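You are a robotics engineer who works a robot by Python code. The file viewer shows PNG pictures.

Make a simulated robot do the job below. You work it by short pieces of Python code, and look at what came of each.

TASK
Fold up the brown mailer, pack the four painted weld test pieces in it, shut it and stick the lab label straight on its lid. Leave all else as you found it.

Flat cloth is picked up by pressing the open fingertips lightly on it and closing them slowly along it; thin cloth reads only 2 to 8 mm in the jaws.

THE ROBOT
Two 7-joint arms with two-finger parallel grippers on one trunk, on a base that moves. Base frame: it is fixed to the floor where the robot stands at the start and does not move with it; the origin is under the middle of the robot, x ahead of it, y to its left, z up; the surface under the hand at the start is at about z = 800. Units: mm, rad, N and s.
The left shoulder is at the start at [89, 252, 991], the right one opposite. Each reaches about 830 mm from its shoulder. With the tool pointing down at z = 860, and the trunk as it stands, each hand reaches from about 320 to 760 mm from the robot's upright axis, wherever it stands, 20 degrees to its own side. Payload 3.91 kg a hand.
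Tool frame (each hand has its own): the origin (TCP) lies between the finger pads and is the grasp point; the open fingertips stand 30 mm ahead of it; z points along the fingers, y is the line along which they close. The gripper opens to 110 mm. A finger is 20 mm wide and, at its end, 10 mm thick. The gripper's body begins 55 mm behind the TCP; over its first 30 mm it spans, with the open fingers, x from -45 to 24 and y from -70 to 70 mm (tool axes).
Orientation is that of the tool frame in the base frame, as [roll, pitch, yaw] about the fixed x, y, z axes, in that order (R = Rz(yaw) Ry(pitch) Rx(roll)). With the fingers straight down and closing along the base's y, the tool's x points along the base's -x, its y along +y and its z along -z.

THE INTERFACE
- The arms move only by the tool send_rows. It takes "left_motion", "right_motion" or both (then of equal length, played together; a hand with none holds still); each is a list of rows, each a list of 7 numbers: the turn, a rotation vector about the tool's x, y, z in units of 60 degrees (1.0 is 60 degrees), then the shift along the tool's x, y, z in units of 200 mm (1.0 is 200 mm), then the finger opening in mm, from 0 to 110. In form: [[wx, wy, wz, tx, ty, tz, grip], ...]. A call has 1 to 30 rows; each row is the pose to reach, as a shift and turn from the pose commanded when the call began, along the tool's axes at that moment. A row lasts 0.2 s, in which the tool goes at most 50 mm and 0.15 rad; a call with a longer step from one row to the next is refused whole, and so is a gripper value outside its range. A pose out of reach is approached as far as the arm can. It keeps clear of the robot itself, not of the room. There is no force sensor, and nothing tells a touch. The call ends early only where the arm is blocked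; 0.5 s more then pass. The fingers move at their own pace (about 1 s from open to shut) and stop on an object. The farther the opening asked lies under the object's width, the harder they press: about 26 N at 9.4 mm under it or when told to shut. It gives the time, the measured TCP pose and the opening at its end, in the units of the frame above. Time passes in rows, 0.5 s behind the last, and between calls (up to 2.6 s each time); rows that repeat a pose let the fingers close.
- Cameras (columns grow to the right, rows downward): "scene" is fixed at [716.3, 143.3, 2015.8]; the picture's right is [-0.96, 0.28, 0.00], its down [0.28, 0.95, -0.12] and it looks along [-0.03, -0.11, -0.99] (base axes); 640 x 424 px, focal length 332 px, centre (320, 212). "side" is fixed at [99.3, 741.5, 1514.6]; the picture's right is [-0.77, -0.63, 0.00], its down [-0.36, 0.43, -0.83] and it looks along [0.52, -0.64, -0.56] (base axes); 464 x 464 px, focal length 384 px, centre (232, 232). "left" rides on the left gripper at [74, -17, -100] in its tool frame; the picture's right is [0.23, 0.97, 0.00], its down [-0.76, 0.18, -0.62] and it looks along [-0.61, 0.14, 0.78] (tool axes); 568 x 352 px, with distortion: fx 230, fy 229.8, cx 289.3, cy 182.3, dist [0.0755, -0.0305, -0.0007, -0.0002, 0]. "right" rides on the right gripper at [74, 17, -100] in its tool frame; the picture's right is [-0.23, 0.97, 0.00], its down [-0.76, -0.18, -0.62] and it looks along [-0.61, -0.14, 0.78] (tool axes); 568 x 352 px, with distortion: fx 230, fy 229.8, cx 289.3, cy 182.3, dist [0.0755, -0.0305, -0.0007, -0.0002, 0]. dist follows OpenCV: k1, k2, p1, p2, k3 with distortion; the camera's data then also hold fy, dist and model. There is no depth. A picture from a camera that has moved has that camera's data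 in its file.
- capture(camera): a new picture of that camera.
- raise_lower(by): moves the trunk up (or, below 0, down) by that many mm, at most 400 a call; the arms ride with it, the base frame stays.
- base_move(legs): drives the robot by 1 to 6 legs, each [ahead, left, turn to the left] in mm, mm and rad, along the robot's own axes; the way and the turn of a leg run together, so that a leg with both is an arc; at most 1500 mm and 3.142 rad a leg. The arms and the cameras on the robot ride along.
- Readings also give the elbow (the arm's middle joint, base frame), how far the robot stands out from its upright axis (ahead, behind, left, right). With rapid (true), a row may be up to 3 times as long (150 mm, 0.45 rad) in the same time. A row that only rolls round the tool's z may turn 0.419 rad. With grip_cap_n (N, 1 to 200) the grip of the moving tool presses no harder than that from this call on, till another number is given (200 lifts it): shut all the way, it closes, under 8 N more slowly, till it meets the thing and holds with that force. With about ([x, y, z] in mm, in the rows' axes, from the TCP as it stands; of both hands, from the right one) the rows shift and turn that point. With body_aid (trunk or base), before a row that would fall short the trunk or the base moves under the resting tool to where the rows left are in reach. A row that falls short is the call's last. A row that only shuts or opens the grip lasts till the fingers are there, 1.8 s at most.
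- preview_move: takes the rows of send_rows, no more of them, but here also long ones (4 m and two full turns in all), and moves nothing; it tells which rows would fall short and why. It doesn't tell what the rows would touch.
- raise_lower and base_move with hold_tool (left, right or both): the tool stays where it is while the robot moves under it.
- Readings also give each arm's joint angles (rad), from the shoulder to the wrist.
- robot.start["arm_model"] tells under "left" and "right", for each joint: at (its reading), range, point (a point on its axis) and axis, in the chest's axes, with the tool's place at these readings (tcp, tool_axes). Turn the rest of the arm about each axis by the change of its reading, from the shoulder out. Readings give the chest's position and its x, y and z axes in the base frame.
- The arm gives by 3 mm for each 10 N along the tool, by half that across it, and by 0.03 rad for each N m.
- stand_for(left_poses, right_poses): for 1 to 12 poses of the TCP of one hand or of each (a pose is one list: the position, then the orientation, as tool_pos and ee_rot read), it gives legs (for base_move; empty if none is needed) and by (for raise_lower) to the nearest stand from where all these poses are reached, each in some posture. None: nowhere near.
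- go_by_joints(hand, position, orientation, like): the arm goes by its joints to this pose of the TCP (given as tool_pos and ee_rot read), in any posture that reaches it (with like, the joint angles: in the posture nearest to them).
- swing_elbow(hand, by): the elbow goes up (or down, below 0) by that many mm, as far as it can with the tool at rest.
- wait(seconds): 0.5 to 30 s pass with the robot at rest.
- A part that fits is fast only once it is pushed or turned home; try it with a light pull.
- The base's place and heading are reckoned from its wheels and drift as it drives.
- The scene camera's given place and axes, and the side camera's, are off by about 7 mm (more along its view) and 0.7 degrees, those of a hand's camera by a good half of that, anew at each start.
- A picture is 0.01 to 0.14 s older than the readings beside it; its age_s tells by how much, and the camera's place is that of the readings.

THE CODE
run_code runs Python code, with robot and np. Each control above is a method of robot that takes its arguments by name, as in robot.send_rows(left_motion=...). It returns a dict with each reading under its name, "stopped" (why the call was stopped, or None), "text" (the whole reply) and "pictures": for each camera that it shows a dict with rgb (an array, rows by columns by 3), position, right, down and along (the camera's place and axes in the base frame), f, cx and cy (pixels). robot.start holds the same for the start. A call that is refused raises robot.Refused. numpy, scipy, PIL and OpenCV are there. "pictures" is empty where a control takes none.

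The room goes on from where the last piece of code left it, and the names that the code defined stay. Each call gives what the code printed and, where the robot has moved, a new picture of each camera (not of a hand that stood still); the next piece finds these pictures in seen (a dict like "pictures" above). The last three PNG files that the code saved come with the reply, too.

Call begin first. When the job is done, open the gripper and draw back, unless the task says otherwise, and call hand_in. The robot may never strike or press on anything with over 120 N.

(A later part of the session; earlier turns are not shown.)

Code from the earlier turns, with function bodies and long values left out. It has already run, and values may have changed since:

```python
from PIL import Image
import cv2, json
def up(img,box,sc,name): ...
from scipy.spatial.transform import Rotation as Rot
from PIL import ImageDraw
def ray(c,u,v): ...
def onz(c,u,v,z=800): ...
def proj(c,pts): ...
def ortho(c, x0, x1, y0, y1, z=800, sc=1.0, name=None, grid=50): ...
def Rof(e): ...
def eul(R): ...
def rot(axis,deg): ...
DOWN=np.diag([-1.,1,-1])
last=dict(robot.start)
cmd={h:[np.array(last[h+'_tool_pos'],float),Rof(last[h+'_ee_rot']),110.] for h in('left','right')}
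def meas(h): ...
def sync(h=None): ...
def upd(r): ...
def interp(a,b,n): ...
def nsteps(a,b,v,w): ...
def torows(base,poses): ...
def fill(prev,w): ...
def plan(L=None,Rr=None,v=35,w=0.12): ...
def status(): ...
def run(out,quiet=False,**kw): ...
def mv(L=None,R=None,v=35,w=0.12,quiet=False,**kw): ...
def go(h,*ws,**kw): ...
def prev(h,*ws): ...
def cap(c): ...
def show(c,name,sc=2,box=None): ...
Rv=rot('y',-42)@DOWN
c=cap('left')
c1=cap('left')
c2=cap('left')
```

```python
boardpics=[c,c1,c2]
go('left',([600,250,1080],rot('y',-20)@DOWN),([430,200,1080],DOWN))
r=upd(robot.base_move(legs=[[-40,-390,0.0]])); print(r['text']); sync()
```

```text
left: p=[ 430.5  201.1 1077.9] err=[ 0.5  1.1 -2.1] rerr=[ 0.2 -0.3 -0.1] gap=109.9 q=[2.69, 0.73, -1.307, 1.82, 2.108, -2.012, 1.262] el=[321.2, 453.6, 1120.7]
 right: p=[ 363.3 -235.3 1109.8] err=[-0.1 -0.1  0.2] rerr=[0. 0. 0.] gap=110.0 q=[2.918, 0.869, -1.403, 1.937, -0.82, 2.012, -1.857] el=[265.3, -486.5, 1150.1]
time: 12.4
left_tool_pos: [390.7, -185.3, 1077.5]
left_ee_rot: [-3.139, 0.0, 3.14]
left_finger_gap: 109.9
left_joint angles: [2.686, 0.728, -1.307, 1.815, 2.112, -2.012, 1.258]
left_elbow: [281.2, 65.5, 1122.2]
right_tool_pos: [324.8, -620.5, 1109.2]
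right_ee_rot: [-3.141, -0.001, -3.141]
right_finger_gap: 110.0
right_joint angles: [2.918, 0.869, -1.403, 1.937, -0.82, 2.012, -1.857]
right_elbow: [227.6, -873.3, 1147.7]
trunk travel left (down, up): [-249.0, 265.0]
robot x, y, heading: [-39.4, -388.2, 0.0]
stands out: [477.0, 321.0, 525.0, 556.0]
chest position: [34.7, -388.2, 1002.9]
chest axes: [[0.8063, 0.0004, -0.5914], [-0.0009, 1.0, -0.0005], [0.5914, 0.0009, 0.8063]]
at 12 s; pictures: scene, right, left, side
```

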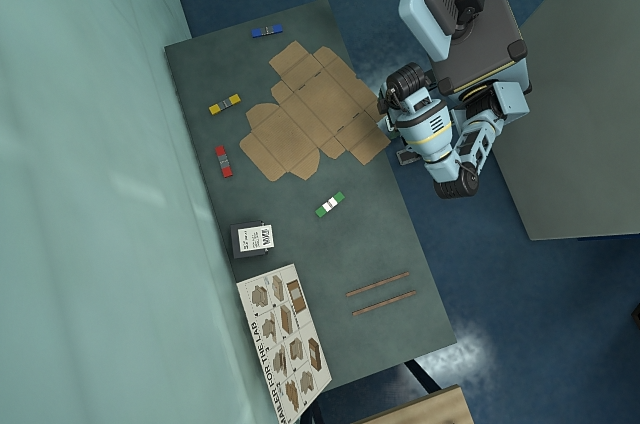

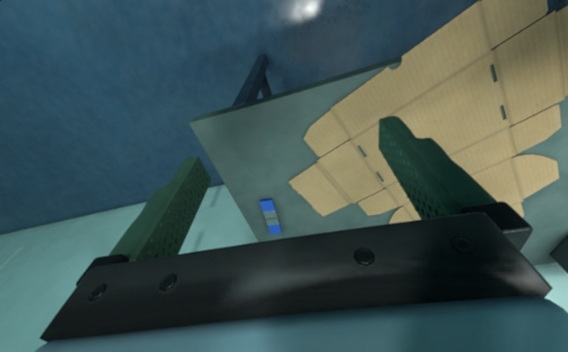

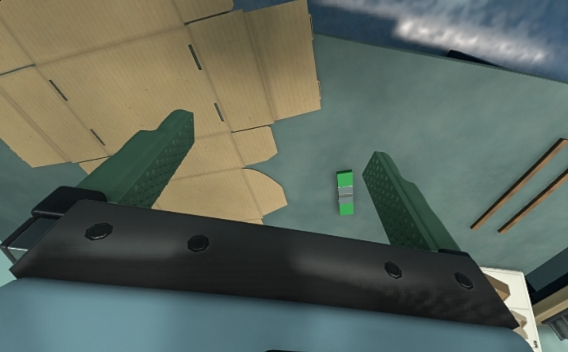

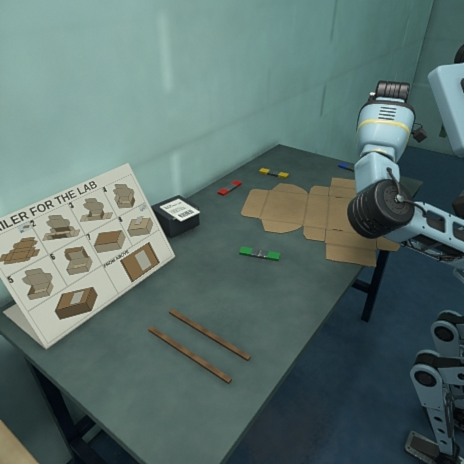

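```python
views=[]
def snap(h):
    r=upd(robot.capture(camera=h)); c=dict(r['pictures'][h]); 
    if h in('left','right'): c['tp'],c['tR']=meas(h)
    c['name']=h; return c
def ori(yaw=0,pitch=0,roll=0):
    # pitch>0: fingers point ahead; roll>0: fingers point to the left ; then yaw
    return rot('z',yaw)@rot('y',-pitch)@rot('x',roll)@DOWN
for p,R in [([430,-300,1020],ori(0,0)),([480,-380,1000],ori(-25,-10)),([560,-300,960],ori(-45,0)),([600,-380,1020],ori(-20,-10)),([450,-300,930],ori(-60,0)),([520,-230,960],ori(15,-15)),([470,-330,900],ori(-10,5))]:
    r=go('left',(p,R),quiet=True)
    robot.wait(seconds=0.5); views.append(snap('left'))
go('left',([430,-120,1050],ori(0,10)))
ims=[ortho(v,280,900,-700,-100,z=802,sc=0.7,grid=100) for v in views]
def tile(ims,n,name):
    w=max(i.width for i in ims);h=max(i.height for i in ims)
    T=Image.new('RGB',(w*n,h*((len(ims)+n-1)//n)))
    for k,i in enumerate(ims): T.paste(i,((k%n)*w,(k//n)*h))
    T.save(name)
tile(ims,4,'a.png')
```

```text
left: p=[ 453.7  -74.8 1019.6] err=[ 23.7  45.2 -30.4] rerr=[-1.8 -2.4 -7.6] gap=109.9 q=[2.702, 1.054, -1.524, 1.876, 1.834, -1.765, 0.733] el=[214.8, 141.2, 1081.4]
 right: p=[ 324.4 -622.4 1109.8] err=[-0.4 -1.9  0.6] rerr=[-0.   0.  -0.1] gap=110.0 q=[2.922, 0.867, -1.401, 1.934, -0.819, 2.014, -1.855] el=[226.7, -875.3, 1148.9]
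at 29 s; pictures: scene, left, side, a.png
```

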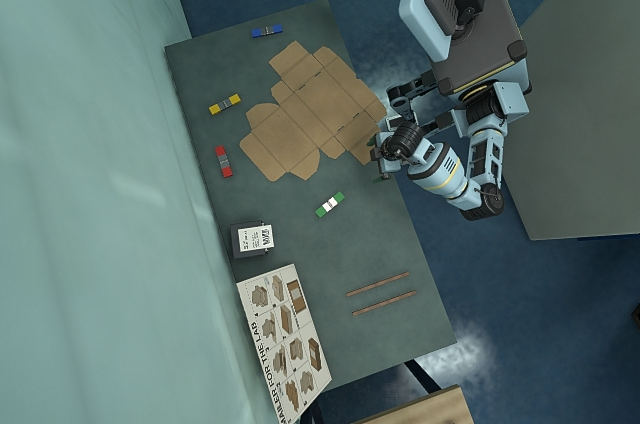

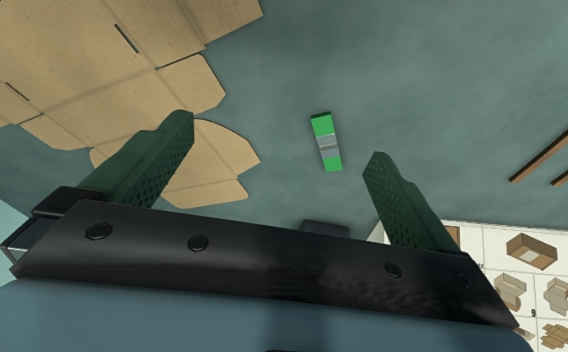

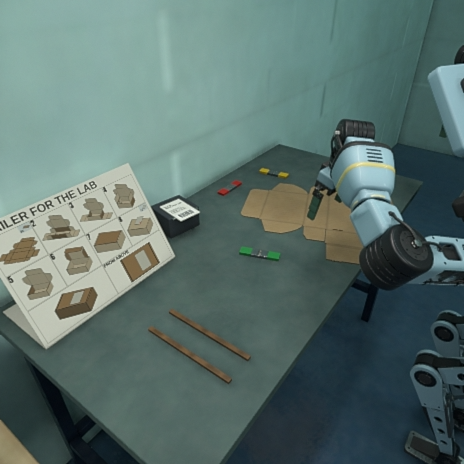

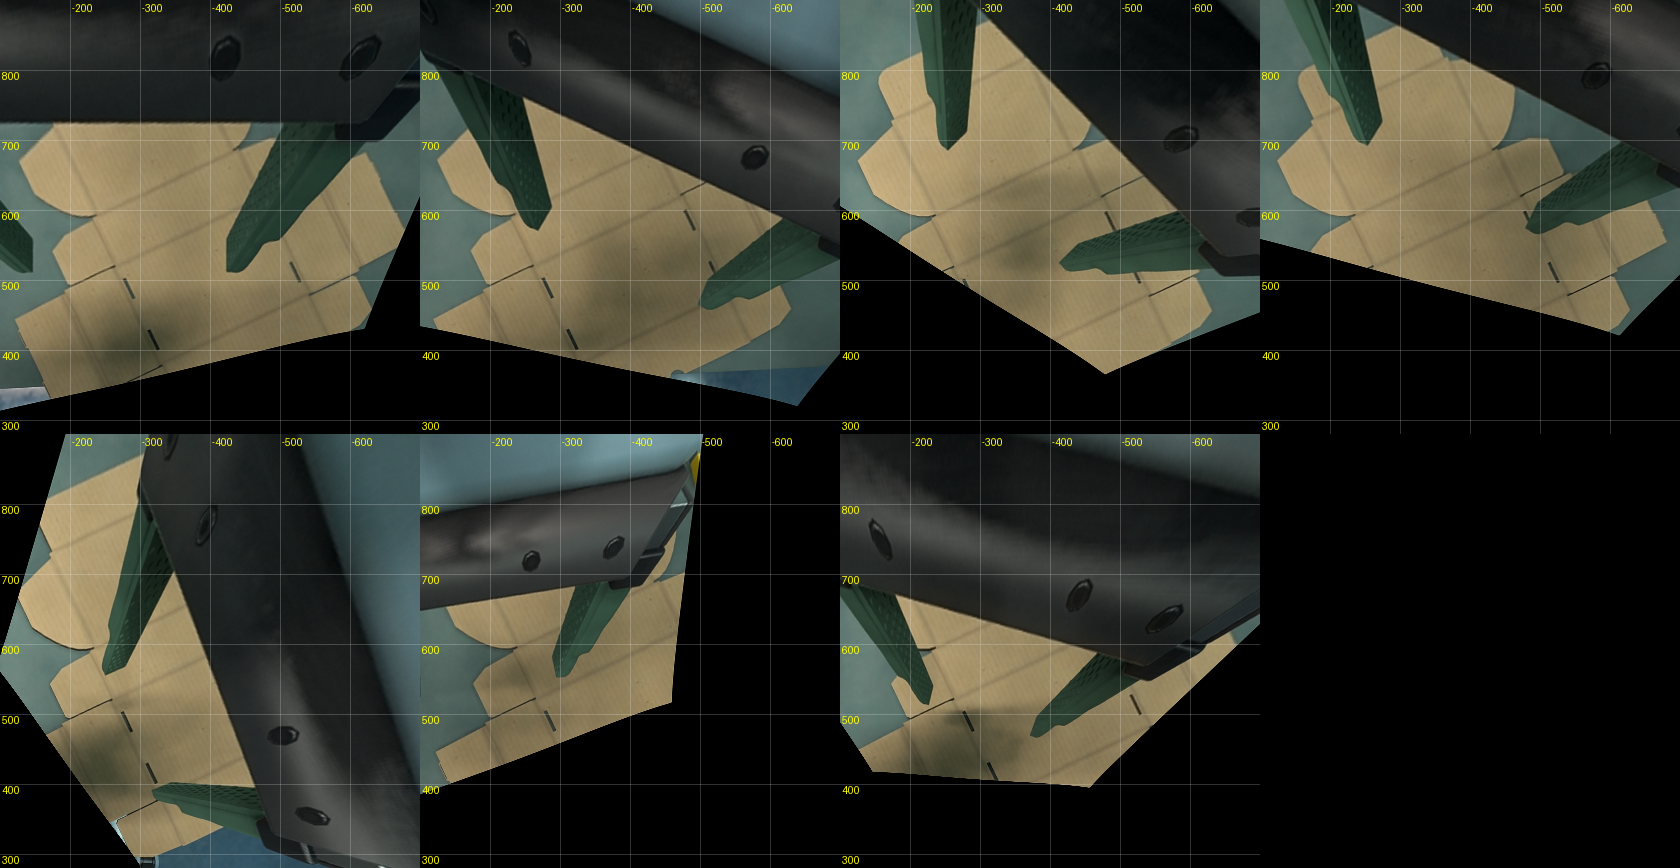

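```python
for v in views: print(v['tp'],np.degrees(Rot.from_matrix(v['tR']@DOWN.T).as_euler('xyz')))
sync()
r=prev('left',([480,-380,1000],ori(-25,-10)),([520,-230,960],ori(15,-15)))
print({k:v for k,v in r.items() if k not in('pictures','text')})
```

```text
[ 431.2 -301.  1021.6] [-0.034  0.    -0.091]
[ 480.9 -381.  1000.6] [  0.034   9.969 -25.244]
[ 561.  -304.1  961.2] [  0.149  -0.172 -45.24 ]
[ 587.  -356.9 1002.5] [ -0.435   6.933 -27.822]
[ 453.3 -259.2  903.7] [  1.81   -2.349 -67.414]
[ 531.8 -199.7  933.4] [-2.154 12.72   7.024]
[ 471.2 -292.2  873.3] [ -0.722  -7.907 -17.452]
every row is in reach
{'stopped': None, 'every row is in reach': ''}
at 29 s; pictures: scene, side
```

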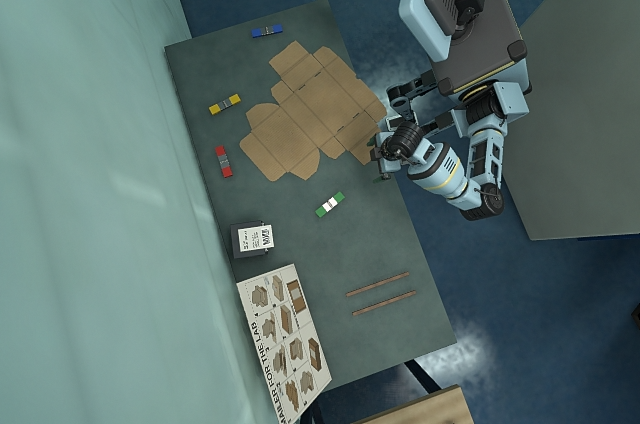

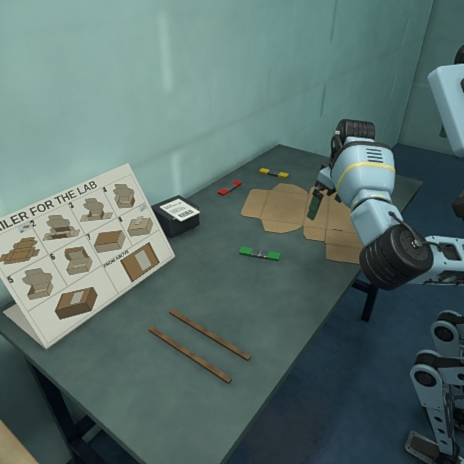

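```python
class Short(Exception): pass
STD=('time','left_','right_','trunk travel','robot x','stands out','chest ')
def extra(r): return [l for l in r['text'].split('\n') if l.strip() and not l.startswith(STD)]
def run(out,quiet=False,check=True,tol=6,**kw):
    N=len(next(iter(out.values()))); i=0; r=None
    if check:
        idx=sorted(set(np.linspace(0,N-1,min(N,30)).round().astype(int).tolist()))
        pr=robot.preview_move(**{h+'_motion':torows(cmd[h],[out[h][k] for k in idx]) for h in out})
        if 'every row is in reach' not in pr['text'] or 'short' in pr['text']:
            raise Short(f'preview of {N} rows ({len(idx)} shown): '+pr['text'])
    while i<N:
        a={h+'_motion':torows(cmd[h],out[h][i:i+30]) for h in out}
        r=upd(robot.send_rows(**a,**kw))
        for h in out: cmd[h]=[x.copy() if hasattr(x,'copy') else x for x in out[h][min(N,i+30)-1]]
        ex=extra(r)
        if ex: print('EXTRA:',ex)
        bad=any(np.linalg.norm(meas(h)[0]-cmd[h][0])>tol or Rot.from_matrix(meas(h)[1].T@cmd[h][1]).magnitude()>0.06 for h in out)
        if r['stopped'] or bad or any('short' in e for e in ex):
            status()
            if r['stopped'] or any('short' in e for e in ex):
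                for h in out: sync(h)
            raise Short(f"stopped={r['stopped']} at chunk {i}/{N}")
        i+=30
    if not quiet: status()
    return r
for p,R in [([430,-500,1020],ori(0,0)),([470,-400,1000],ori(30,-8)),([550,-480,960],ori(45,0)),([560,-420,1000],ori(20,0)),([440,-480,930],ori(70,0)),([500,-560,950],ori(-10,-12)),([450,-480,890],ori(20,0)),([380,-480,950],ori(25,-10))]:
    try:
        r=go('right',(p,R),quiet=True)
    except Short as e: print(p,e); continue
    robot.wait(seconds=0.5); views.append(snap('right'))
go('right',([430,-680,1030],ori(0,10)))
tile([ortho(v,280,900,-700,-100,z=802,sc=0.7,grid=100) for v in views[7:]],4,'a.png')
```

```text
EXTRA: ["right joints allow a turn about the tool's z of: [4.887, -1.222]"]
EXTRA: ["right joints allow a turn about the tool's z of: [5.585, -0.524]"]
EXTRA: ["right joints allow a turn about the tool's z of: [6.109, 0.0]"]
EXTRA: ["right joints allow a turn about the tool's z of: [5.76, -0.349]"]
EXTRA: ["right joints allow a turn about the tool's z of: [6.109, 0.0]"]
EXTRA: ["right joints allow a turn about the tool's z of: [5.236, -1.047]"]
EXTRA: ["right joints allow a turn about the tool's z of: [5.411, -0.873]"]
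EXTRA: ["right joints allow a turn about the tool's z of: [5.236, -0.873]"]
EXTRA: ["right joints allow a turn about the tool's z of: [5.236, -0.873]"]
 left: p=[ 454.2  -74.5 1019.6] err=[0.5 0.3 0. ] rerr=[ 0.1 -0.  -0. ] gap=109.9 q=[2.709, 1.052, -1.52, 1.873, 1.836, -1.772, 0.735] el=[215.3, 141.6, 1081.9]
 right: p=[ 430.8 -680.  1030.3] err=[0.8 0.  0.3] rerr=[-0.1  0.1  0.1] gap=110.0 q=[2.733, 1.005, -1.491, 1.916, -1.257, 1.857, -2.178] el=[228.8, -904.1, 1091.1]
at 48 s; pictures: scene, right, side, a.png
```

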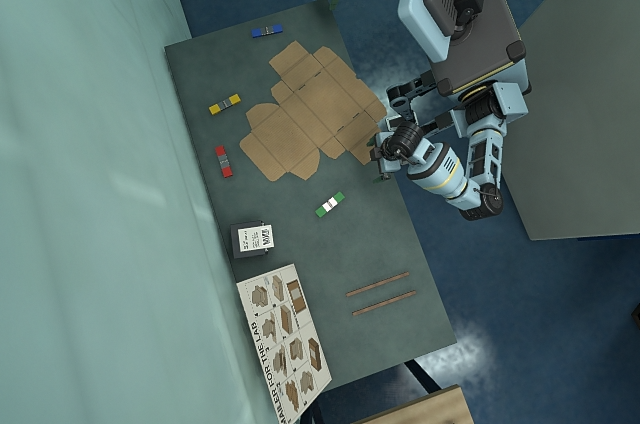

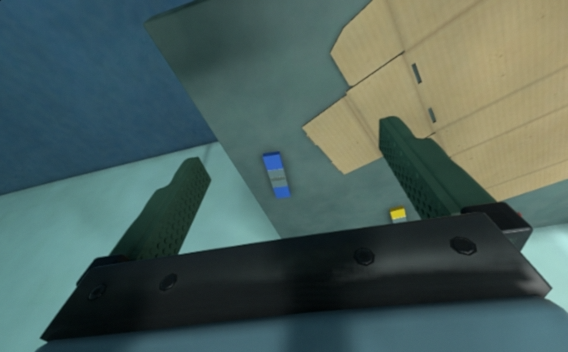

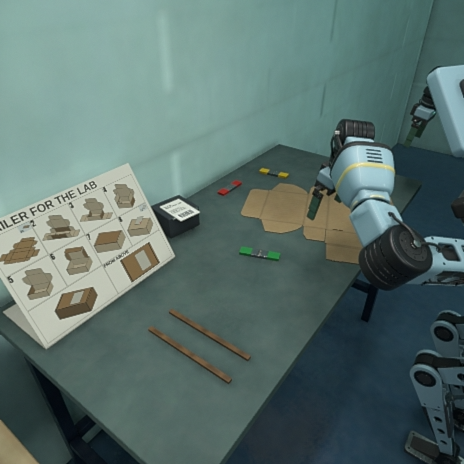

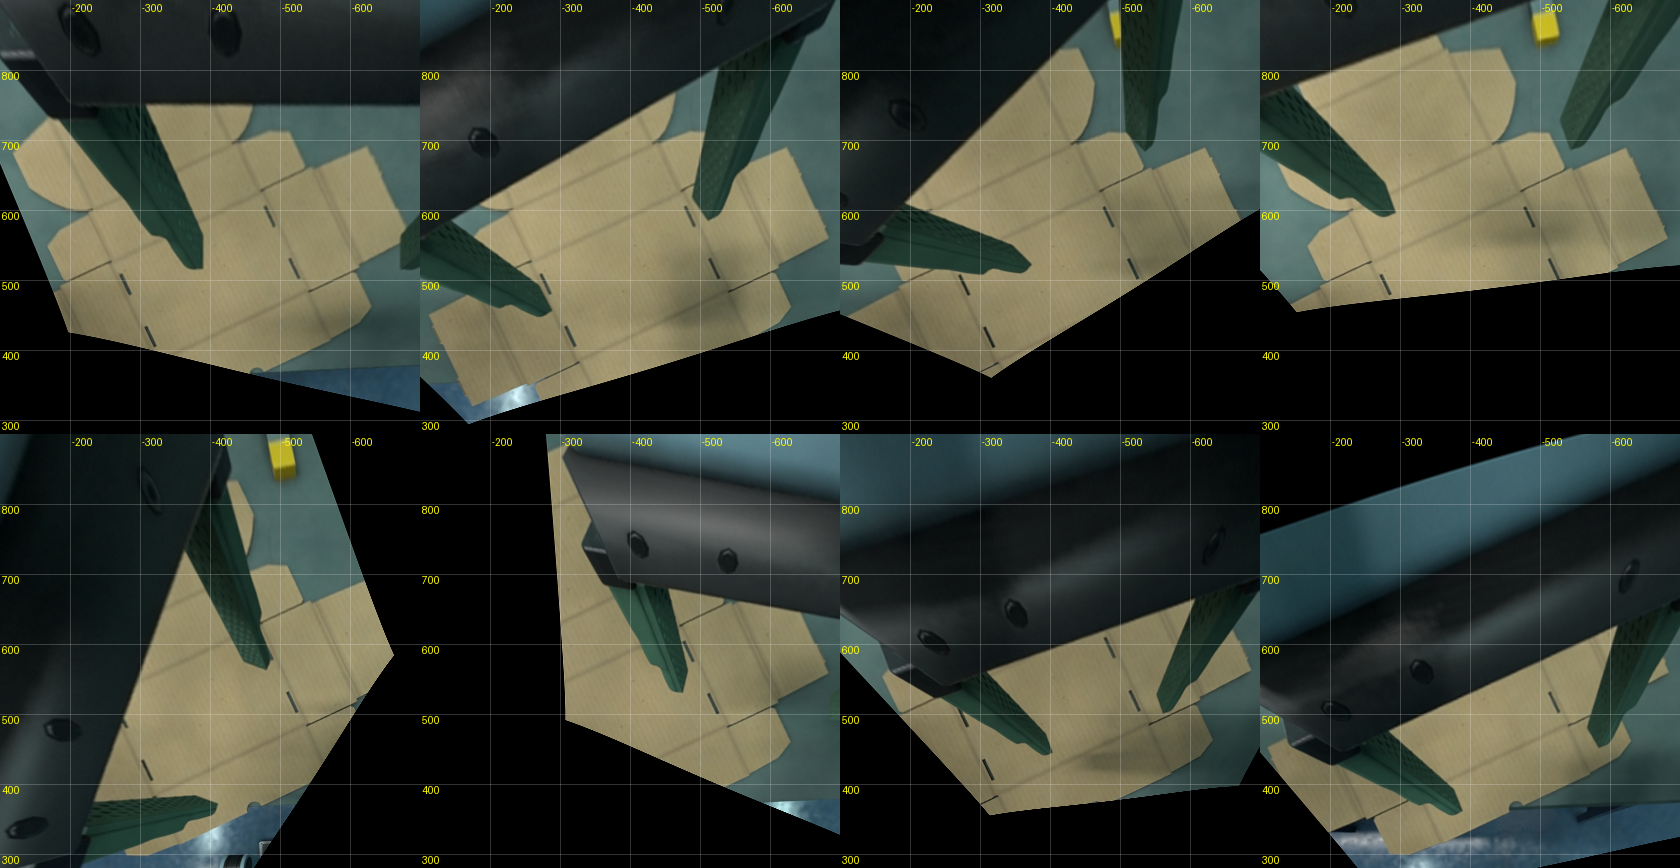

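```python
STD=STD+('left joints allow','right joints allow')
from scipy.optimize import least_squares
mp={'left':[(193,110),(172,110),(155,128),(137,132),(78,187),(30,205),(0,240),(0,352),(568,352),(520,325),(473,255),(455,245),(415,182),(403,180),(388,152),(375,151),(363,172),(390,243),(150,208),(193,138)],
'right':[(190,157),(172,183),(160,188),(112,255),(92,260),(40,340),(40,352),(568,352),(568,320),(552,290),(525,240),(532,228),(510,203),(495,200),(432,139),(415,137),(398,117),(380,118),(379,148),(421,218),(176,252),(211,180),(199,158)]}
masks={}
for h in mp:
    m=np.zeros((352,568),np.uint8); cv2.fillPoly(m,[np.array(mp[h],np.int32)],255); m=cv2.dilate(m,np.ones((5,5),np.uint8)); m[:2]=255;m[:,:2]=255;m[:,-2:]=255; masks[h]=255-m
# nominal mounts
nom={}
for h in('left','right'):
    vs=[v for v in views if v['name']==h]
    t=np.array([v['tR'].T@(v['position']-v['tp']) for v in vs]); Rs=Rot.from_matrix([v['tR'].T@np.stack([v['right'],v['down'],v['along']],1) for v in vs])
    nom[h]=(t.mean(0),Rs.mean().as_matrix()); print(h,t.mean(0),t.std(0),np.degrees((Rs*Rs.mean().inv()).magnitude()))
corr={h:np.zeros(6) for h in('left','right','scene','side')}
def cal(c,cr=None):
    h=c['name']; x=(cr or corr)[h]; d=dict(c)
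    Rc=np.stack([c['right'],c['down'],c['along']],1); Rc=Rot.from_matrix(Rc).as_matrix()
    d['position']=np.array(c['position'])+Rc@x[:3]; Rc=Rc@Rot.from_rotvec(x[3:]).as_matrix()
    d['right'],d['down'],d['along']=Rc.T; return d
def patch(c,p,half,sc=2):
    a=np.arange(-half*sc,half*sc+1)/sc; X,Y=np.meshgrid(p[0]+a,p[1]+a,indexing='ij')
    uv=proj(c,np.stack([X,Y,np.full_like(X,p[2])],-1)).astype(np.float32)
    g=cv2.remap(c['rgb'][...,0].astype(np.float32),uv[...,0],uv[...,1],cv2.INTER_CUBIC)
    m=cv2.remap(masks[c['name']] if c['name'] in masks else np.full(c['rgb'].shape[:2],255,np.uint8),uv[...,0],uv[...,1],cv2.INTER_NEAREST)
    res=np.sqrt(abs(np.linalg.det(np.stack([uv[half*sc+sc,half*sc]-uv[half*sc,half*sc],uv[half*sc,half*sc+sc]-uv[half*sc,half*sc]])))) 
    return g,m>0,res
F=np.array([[495.6,-282],[420.6,-317],[592,-487],[515,-524],[451,-117],[550,-171],[573,-188],[681,-124],[632,-145],[463,-631],[439,-614],[712,-516],[660,-537],[690,-622],[560,-682],[597,-232],[697,-440],[527,-261],[383,-328],[483,-540],[628,-477],[742,-174],[835,-368],[830,-445],[497,-195],[516,-612],[368,-466],[322,-178]],float)
F=np.c_[F,np.full(len(F),802.)]
def observe(F,half=12,srch=16):
    obs=[]
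    for j,p in enumerate(F):
        cand=[]
        for i,v in enumerate(views):
            g,m,res=patch(cal(v),p,half+srch); k=max(0,(srch-4)*2)
            if m[k:-k or None,k:-k or None].all() and res>0.45: cand.append((res,i,g))
        if len(cand)<2: continue
        cand.sort(key=lambda t:-t[0]); ref=cand[len(cand)//3]; T=cv2.GaussianBlur(ref[2],(0,0),1.5)[srch*2:-srch*2,srch*2:-srch*2]
        for res,i,g in cand:
            S=cv2.matchTemplate(cv2.GaussianBlur(g,(0,0),1.5),T,cv2.TM_CCOEFF_NORMED); a,b=np.unravel_index(S.argmax(),S.shape)
            if S[a,b]<0.8 or min(a,b)==0 or max(a,b)==S.shape[0]-1: continue
            da=(S[a-1,b]-S[a+1,b])/(2*(S[a-1,b]-2*S[a,b]+S[a+1,b])); db=(S[a,b-1]-S[a,b+1])/(2*(S[a,b-1]-2*S[a,b]+S[a,b+1]))
            q=p+np.array([(a+da)/2-srch,(b+db)/2-srch,0]); obs.append((i,j,proj(cal(views[i]),q)))
    return obs
def ba(obs,F):
    def unpack(x): return {'left':x[:6]*[1,1,1,.002,.002,.002],'right':x[6:12]*[1,1,1,.002,.002,.002]},np.c_[x[13:].reshape(-1,2),np.full(len(F),x[12])]
    def f(x):
        cr,G=unpack(x); U=[proj(cal(v,cr),G) for v in views]
        return np.r_[np.concatenate([U[i][j]-uv for i,j,uv in obs])/0.5,x[:12]/4,(G-F)[:,:2].ravel()/100]
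    s=least_squares(f,np.r_[np.zeros(12),F[0,2],F[:,:2].ravel()],loss='soft_l1')
    cr,G=unpack(s.x); e=s.fun[:2*len(obs)]*0.5; print(len(obs),'rms',np.sqrt((e**2).mean()),'med',np.median(abs(e)),'z',s.x[12],cr)
    print('sd',np.sqrt(np.diag(np.linalg.inv(s.jac.T@s.jac)))[:13])
    return cr,G
for it in range(3):
    obs=observe(F,srch=16 if it==0 else 6); cr,G=ba(obs,F); corr.update(cr); F=G
```

```text
left [ 73.68  -17.548 -99.396] [0.574 0.438 0.603] [0.089 0.315 0.171 0.184 0.061 0.149 0.182]
right [ 74.961  16.816 -99.752] [0.876 0.6   0.712] [0.134 0.204 0.136 0.09  0.071 0.235 0.152 0.212]
131 rms 0.5925296121875996 med 0.283972692829515 z 804.0522787721764 {'left': array([ 3.034,  1.544,  0.808, -0.005, -0.005,  0.003]), 'right': array([ 2.108, -2.363,  1.85 ,  0.001, -0.004, -0.002])}
sd [0.459 0.92  0.891 1.008 0.631 0.552 0.47  0.887 0.859 0.855 0.543 0.532 0.951]
127 rms 0.555386345015631 med 0.2975624620508057 z 804.1283940674138 {'left': array([ 2.59 ,  1.644,  1.178, -0.004, -0.003,  0.003]), 'right': array([ 2.331, -2.047,  2.197,  0.002, -0.004, -0.002])}
sd [0.45  0.884 0.857 0.967 0.627 0.553 0.495 0.847 0.832 0.865 0.576 0.563 0.903]
127 rms 0.5566494713013901 med 0.27923134413214257 z 804.0734542826825 {'left': array([ 2.62 ,  1.716,  1.124, -0.004, -0.004,  0.003]), 'right': array([ 1.945, -1.957,  2.215,  0.002, -0.003, -0.003])}
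sd [0.453 0.899 0.868 0.969 0.639 0.55  0.469 0.869 0.835 0.884 0.565 0.541 0.919]
at 48 s; pictures: none, as the robot has not moved
```

```python
def frame(o,yaw): return np.array(o,float),rot('z',yaw)
def composite(vs,fr,x0,x1,y0,y1,z=0,sc=2,grid=20,name=None,usemask=True,pw=4):
    xs=np.arange(x1,x0,-1/sc); ys=np.arange(y1,y0,-1/sc); X,Y=np.meshgrid(xs,ys,indexing='ij')
    W=np.stack([X,Y,np.full_like(X,z)],-1)@fr[1].T+fr[0]
    acc=np.zeros(X.shape+(3,)); ww=np.zeros(X.shape)+1e-12
    for v in vs:
        c=cal(v); uv=proj(c,W).astype(np.float32)
        im=cv2.remap(c['rgb'],uv[...,0],uv[...,1],cv2.INTER_CUBIC).astype(float)
        mk=masks[c['name']] if (usemask and c['name'] in masks) else np.full(c['rgb'].shape[:2],255,np.uint8)
        m=cv2.remap(mk,uv[...,0],uv[...,1],cv2.INTER_NEAREST)>0
        d=W-c['position']; D=np.linalg.norm(d,axis=-1); w=m*(abs(d@fr[1][:,2])/D*300/D)**pw
        acc+=im*w[...,None]; ww+=w
    im=Image.fromarray(np.clip(acc/ww[...,None],0,255).astype(np.uint8))
    if grid:
        d=ImageDraw.Draw(im,'RGBA')
        for x in range(int(np.ceil(x0/grid))*grid,int(x1),grid):
            d.line([(0,(x1-x)*sc),(im.width,(x1-x)*sc)],fill=(255,255,255,40)); d.text((2,(x1-x)*sc),str(x),fill=(255,255,0))
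        for y in range(int(np.ceil(y0/grid))*grid,int(y1),grid):
            d.line([((y1-y)*sc,0),((y1-y)*sc,im.height)],fill=(255,255,255,40)); d.text(((y1-y)*sc+2,2),str(y),fill=(255,255,0))
    if name: im.save(name)
    return im
ctr=F[:4].mean(0); a=(F[0]-F[1]+F[2]-F[3]); b=(F[0]+F[1]-F[2]-F[3])
print(ctr,np.degrees(np.arctan2(a[1],a[0])),np.degrees(np.arctan2(b[1],b[0]))-90)
B=frame(ctr,np.degrees(np.arctan2(b[1],b[0]))-90)
composite(views,B,-180,420,-300,300,sc=2.5,name='a.png')
```

```text
[ 503.653 -401.714  804.073] 23.711167124306016 24.342091475737277
at 48 s; pictures: a.png
```

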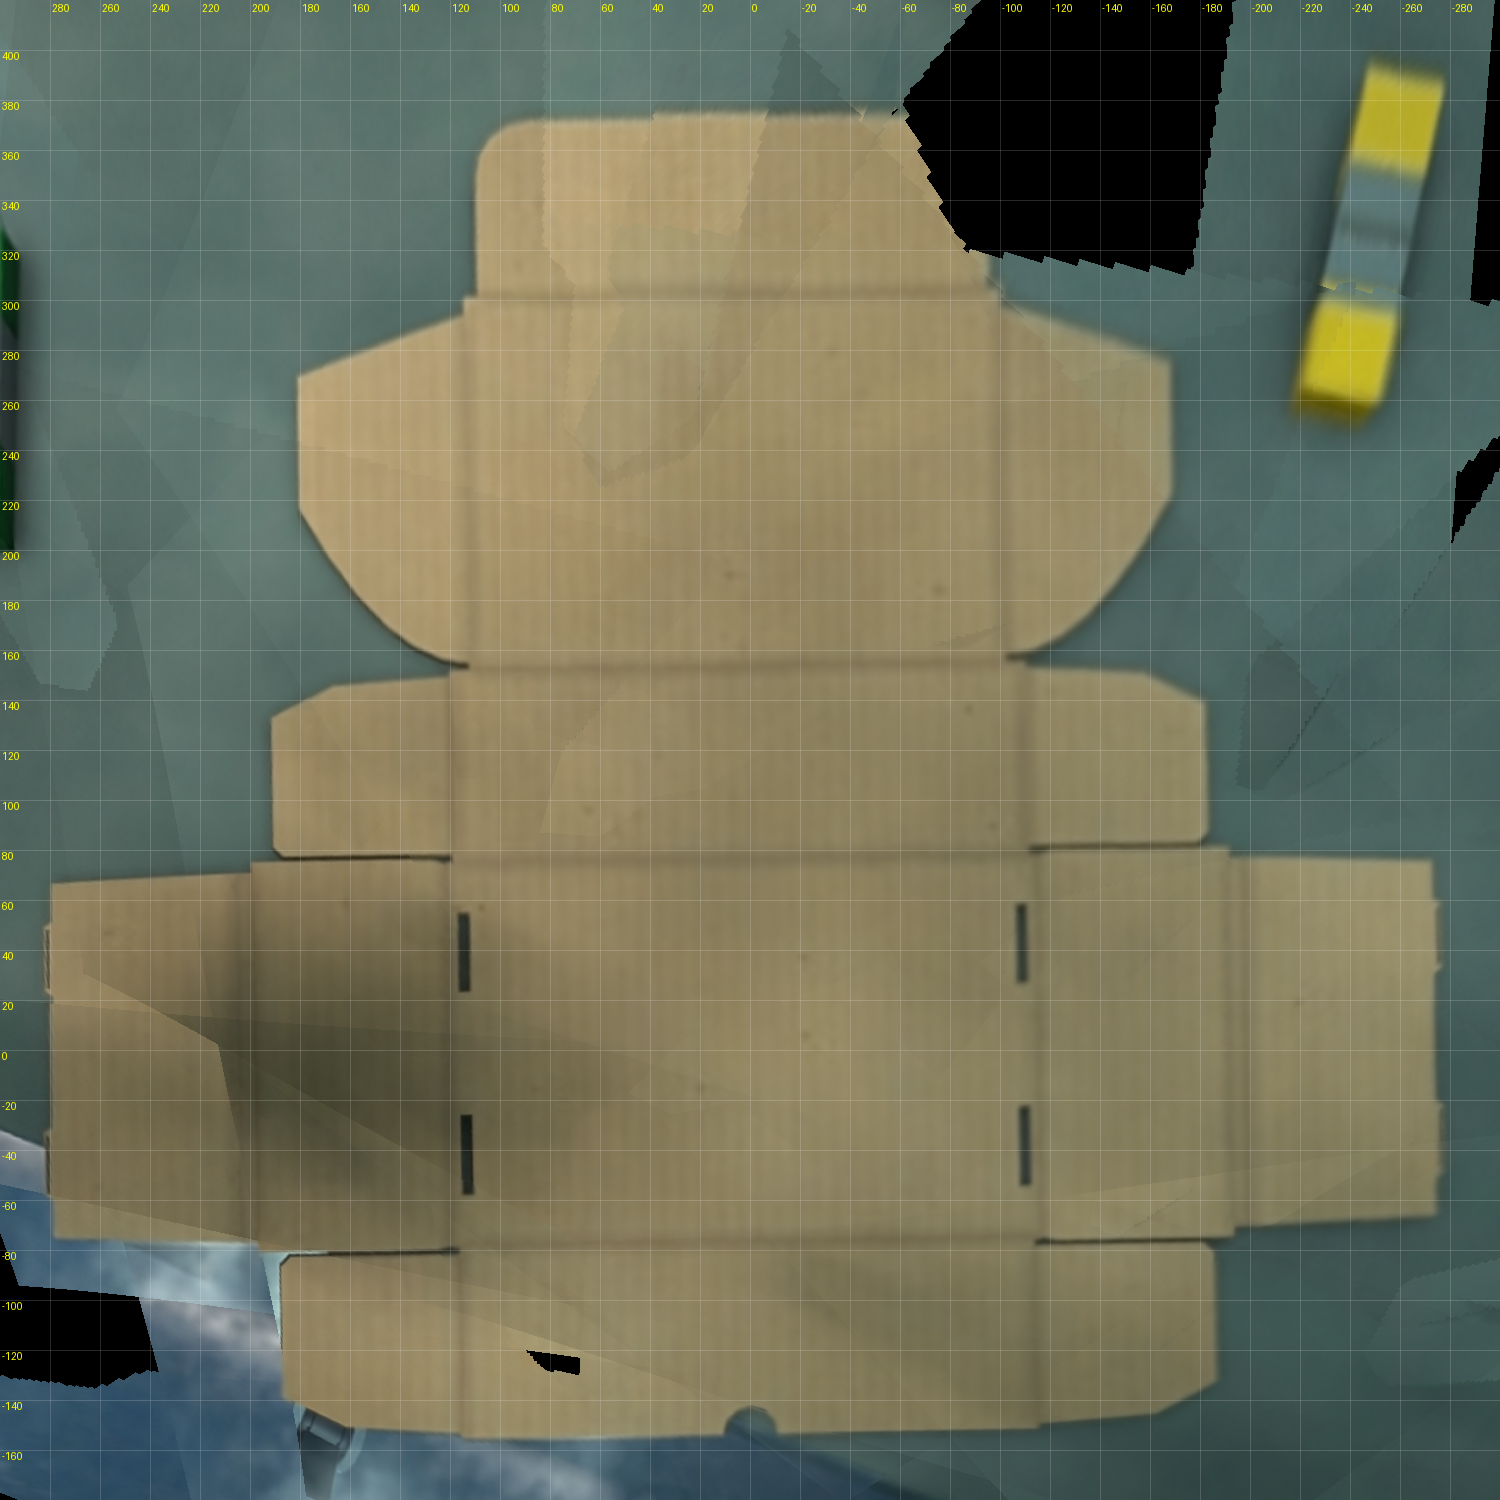

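```python
B=frame(ctr+B[1]@[0,2.7,0],25.3)
W0=frame([0,0,0],0)
composite(views,W0,280,480,-800,0,z=801,sc=2,name='a.png')
R0=ori(25.3)
p=B[0].copy()
go('right',([p[0],p[1],900],R0,80),([p[0],p[1],842],R0,80))
for z in [838,836,834,833,832,831,830]:
    go('right',([p[0],p[1],z],R0,80),quiet=True); upd(robot.wait(seconds=0.5)); print(z,meas('right')[0],meas('right')[0][2]-z)
    if meas('right')[0][2]-z>3: break
```

```text
left: p=[ 453.9  -74.9 1020. ] err=[ 0.2 -0.1  0.4] rerr=[ 0.1 -0.  -0. ] gap=109.9 q=[2.71, 1.051, -1.518, 1.871, 1.838, -1.773, 0.735] el=[218.4, 140.0, 1079.8]
 right: p=[ 499.1 -399.3  842.1] err=[-3.441 -0.046  0.1  ] rerr=[0.1 0.1 0.2] gap=80.2 q=[2.375, 0.22, -1.656, 1.494, -1.403, 1.534, -2.32] el=[381.2, -683.1, 1037.6]
838 [ 500.6 -398.5  837.8] -0.20000000000004547
836 [ 501.2 -397.8  837. ] 1.0
834 [ 501.7 -398.6  834.4] 0.39999999999997726
833 [ 501.5 -399.2  834.1] 1.1000000000000227
832 [ 501.7 -398.9  832.2] 0.20000000000004547
831 [ 501.7 -398.8  832.2] 1.2000000000000455
830 [ 501.7 -398.8  832.1] 2.1000000000000227
at 57 s; pictures: scene, right, side, a.png
```

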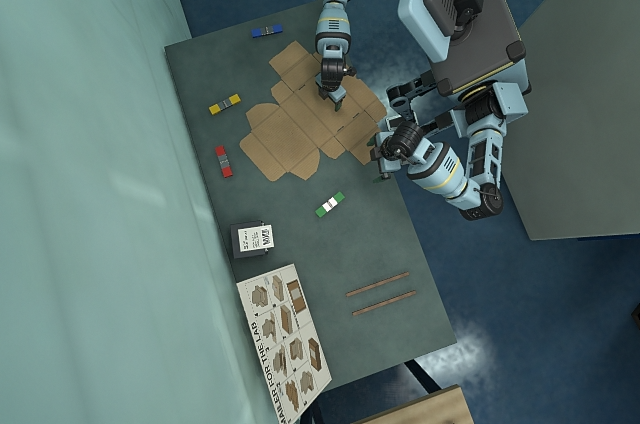

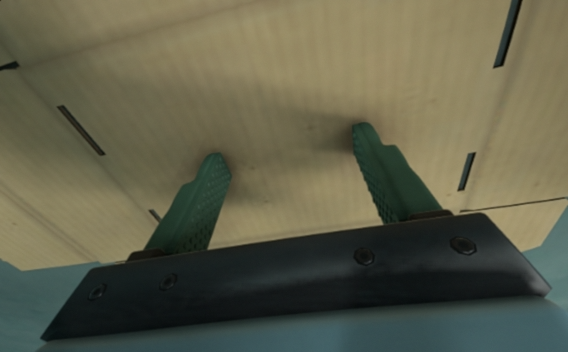

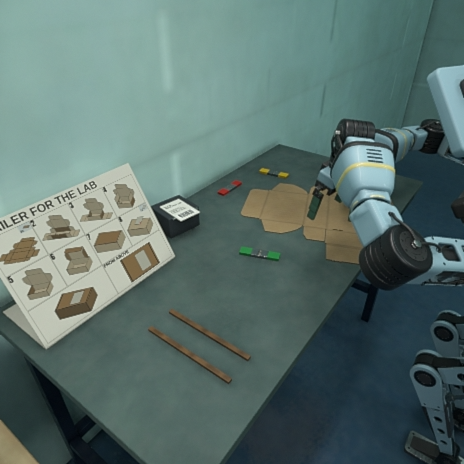

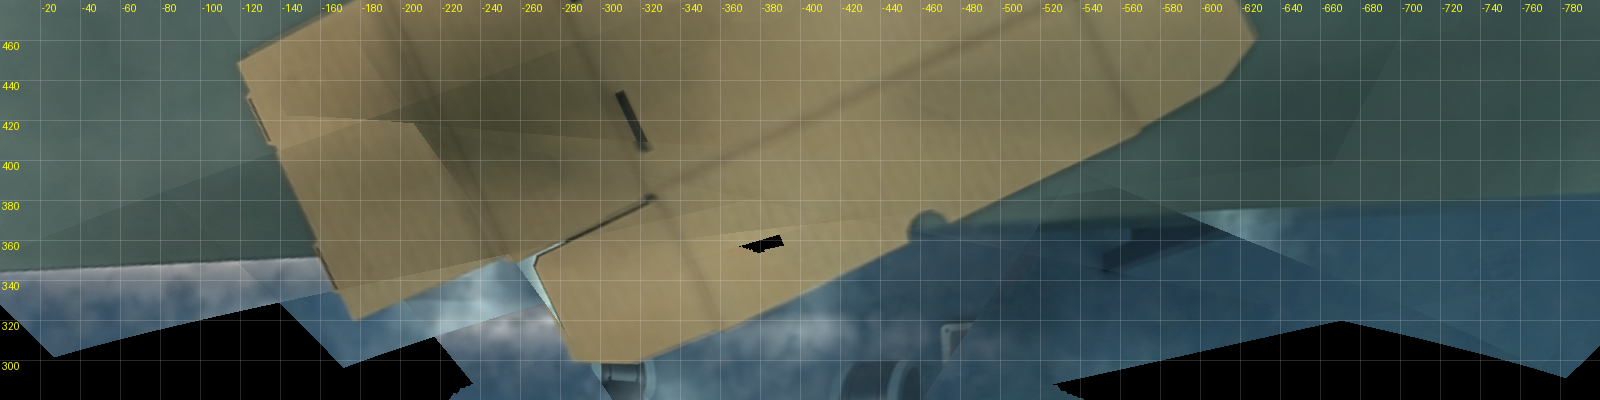

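```python
def edge_x(y): return 344-0.0494*y
p=cmd['right'][0].copy()
go('right',([p[0],p[1],829],None),quiet=True)
go('right',([465,-400,829],ori(20)),([432,-400,829],ori(2.8)),v=8,w=0.04)
go('right',([432,-400,850],None),([420,-420,980],ori(10,0),110))
v1=snap('right')
B=frame([432,-400,803],2.8)
composite([v1],B,-180,420,-300,300,sc=1.5,name='a.png')
```

```text
left: p=[ 453.5  -74.6 1019.2] err=[-0.2  0.2 -0.4] rerr=[ 0.1 -0.  -0. ] gap=109.9 q=[2.716, 1.051, -1.518, 1.869, 1.84, -1.777, 0.735] el=[218.1, 138.0, 1079.7]
 right: p=[ 431.5 -401.1  833.1] err=[-0.5 -1.1  4.1] rerr=[-0.  -0.3  0.3] gap=79.7 q=[2.412, 0.279, -1.684, 1.782, -1.398, 1.475, -1.71] el=[373.8, -699.6, 1043.5]
 left: p=[ 454.7  -75.2 1019.2] err=[ 1.  -0.4 -0.4] rerr=[ 0.1 -0.  -0. ] gap=109.9 q=[2.712, 1.051, -1.52, 1.871, 1.838, -1.775, 0.735] el=[218.9, 138.4, 1078.9]
 right: p=[ 418.4 -419.   979.5] err=[-1.6  1.  -0.5] rerr=[ 0.2 -0.2  0.1] gap=109.7 q=[2.604, 0.323, -1.484, 1.717, -1.166, 1.714, -1.878] el=[350.4, -713.1, 1114.2]
at 62 s; pictures: scene, right, side, a.png
```

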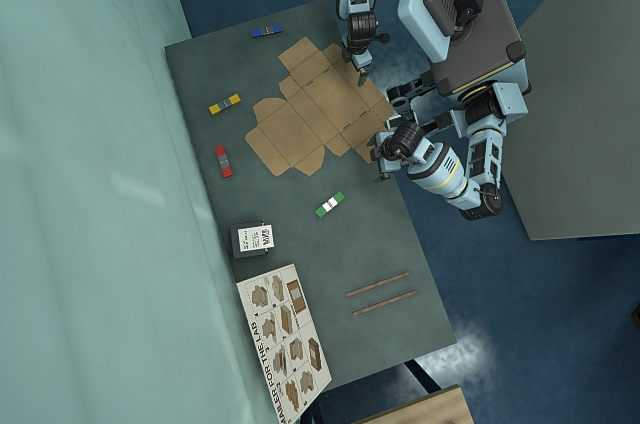

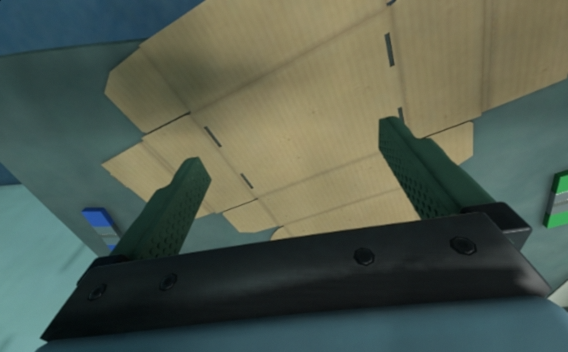

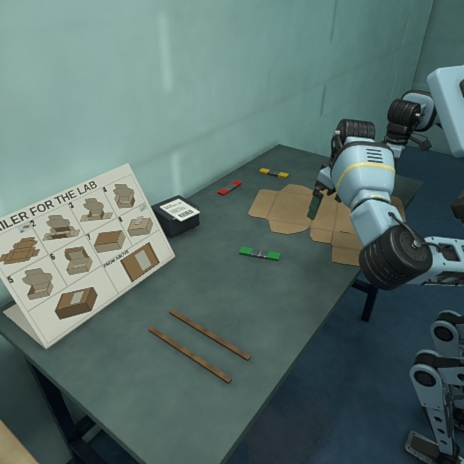

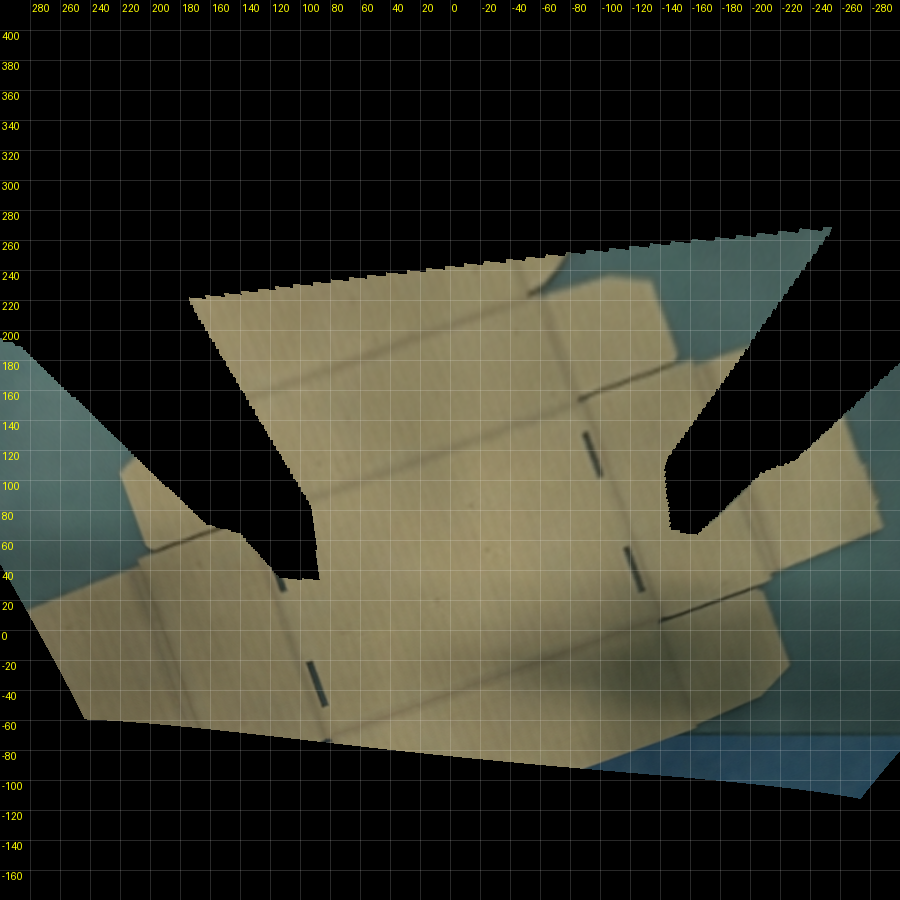

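```python
def mir(poly,sx=1,sy=1): return [(x*sx,y*sy) for x,y in poly]
ear=[(79.5,115),(79.5,184),(82.5,187),(135,187),(148,162),(151.5,115)]
wing=[(155,105.5),(156.5,117),(163,131),(178,149),(198,164),(219,174.5),(272,174.5),(296,105.5)]
PAN={'base':(None,None,None,[(-77.5,-118),(77.5,-118),(77.5,118),(-77.5,118)]),
 'F':('base',(-77.5,0),(0,1),[(-77.5,-115),(-77.5,115),(-154.5,115),(-154.5,11),(-147,8),(-143.5,0),(-147,-8),(-154.5,-11),(-154.5,-115)]),
 'K':('base',(77.5,0),(0,-1),[(77.5,-115),(77.5,115),(154.5,115),(154.5,-115)]),
 'lid':('K',(154.5,0),(0,-1),[(154.5,-105.5),(154.5,105.5),(303,105.5),(303,-105.5)]),
 'tuck':('lid',(303,0),(0,-1),[(303,-102),(303,102),(352,102),(367,96),(374,80),(374,-80),(367,-96),(352,-102)])}
for s,n in((1,'L'),(-1,'R')):
    PAN['eF'+n]=('F',(0,115*s),(s,0),mir(ear,-1,s)); PAN['eK'+n]=('K',(0,115*s),(s,0),mir(ear,1,s))
    PAN['w'+n]=('lid',(0,105.5*s),(s,0),mir(wing,1,s))
    PAN['s'+n]=('base',(0,118*s),(s,0),mir([(-77.5,118),(77.5,118),(77.5,196),(-77.5,196)],1,s))
    PAN['r'+n]=('s'+n,(0,196*s),(s,0),mir([(-74,196),(74,196),(74,204),(-74,204)],1,s))
    PAN['i'+n]=('r'+n,(0,204*s),(s,0),mir([(-74,204),(74,204),(71,277),(-71,277)],1,s))
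SLOTS=[[(sx*25,sy*109.3),(sx*56,sy*109.3),(sx*56,sy*113.7),(sx*25,sy*113.7)] for sx in(1,-1) for sy in(1,-1)]
ST={k:0. for k in PAN if k!='base'}; ST.update(x=475.,y=-415.,z=801.5,yaw=23.,pit=0.,rol=0.)
def TF(st):
    T={'base':(rot('z',st['yaw'])@rot('y',st['pit'])@rot('x',st['rol']),np.array([st['x'],st['y'],st['z']]))}
    for k,(par,pt,ax,_) in PAN.items():
        if par is None: continue
        Rh=rot([*ax,0],st[k]); pt=np.array([*pt,0.]); Rp,tp=T[par]; T[k]=(Rp@Rh,Rp@(pt-Rh@pt)+tp)
    return T
def pw(st,k,pts,T=None):
    R,t=(T or TF(st))[k]; pts=np.asarray(pts,float)
    if pts.shape[-1]==2: pts=np.concatenate([pts,np.zeros(pts.shape[:-1]+(1,))],-1)
    return pts@R.T+t
def samples(step=8):
    S=[]
    for k,(par,pt,ax,poly) in PAN.items():
        for pi,pl in enumerate([poly]+(SLOTS if k=='base' else [])):
            pl=np.array(pl,float)
            for a,b in zip(pl,np.roll(pl,-1,0)):
                L=np.linalg.norm(b-a); n=max(1,int(L/step))
                for t in (np.arange(n)+.5)/n:
                    q=a+(b-a)*t; hinge=None
                    for k2,(par2,pt2,ax2,pl2) in PAN.items():
                        if par2 is None or (k2!=k and par2!=k): continue
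                        if abs(np.cross(ax2,q-pt2))<0.2 and abs(np.cross(ax2,b-a))<0.01: hinge=k2
                    if hinge==k: continue
                    S.append((k,q,(b-a)/L,hinge,pi>0))
    return S
SM=samples()
from matplotlib.path import Path as MPath
```

```text
Traceback (most recent call last):
  File "code14", line 44, in <module>
    from matplotlib.path import Path as MPath
ModuleNotFoundError: No module named 'matplotlib'
at 62 s; pictures: none, as the robot has not moved
```

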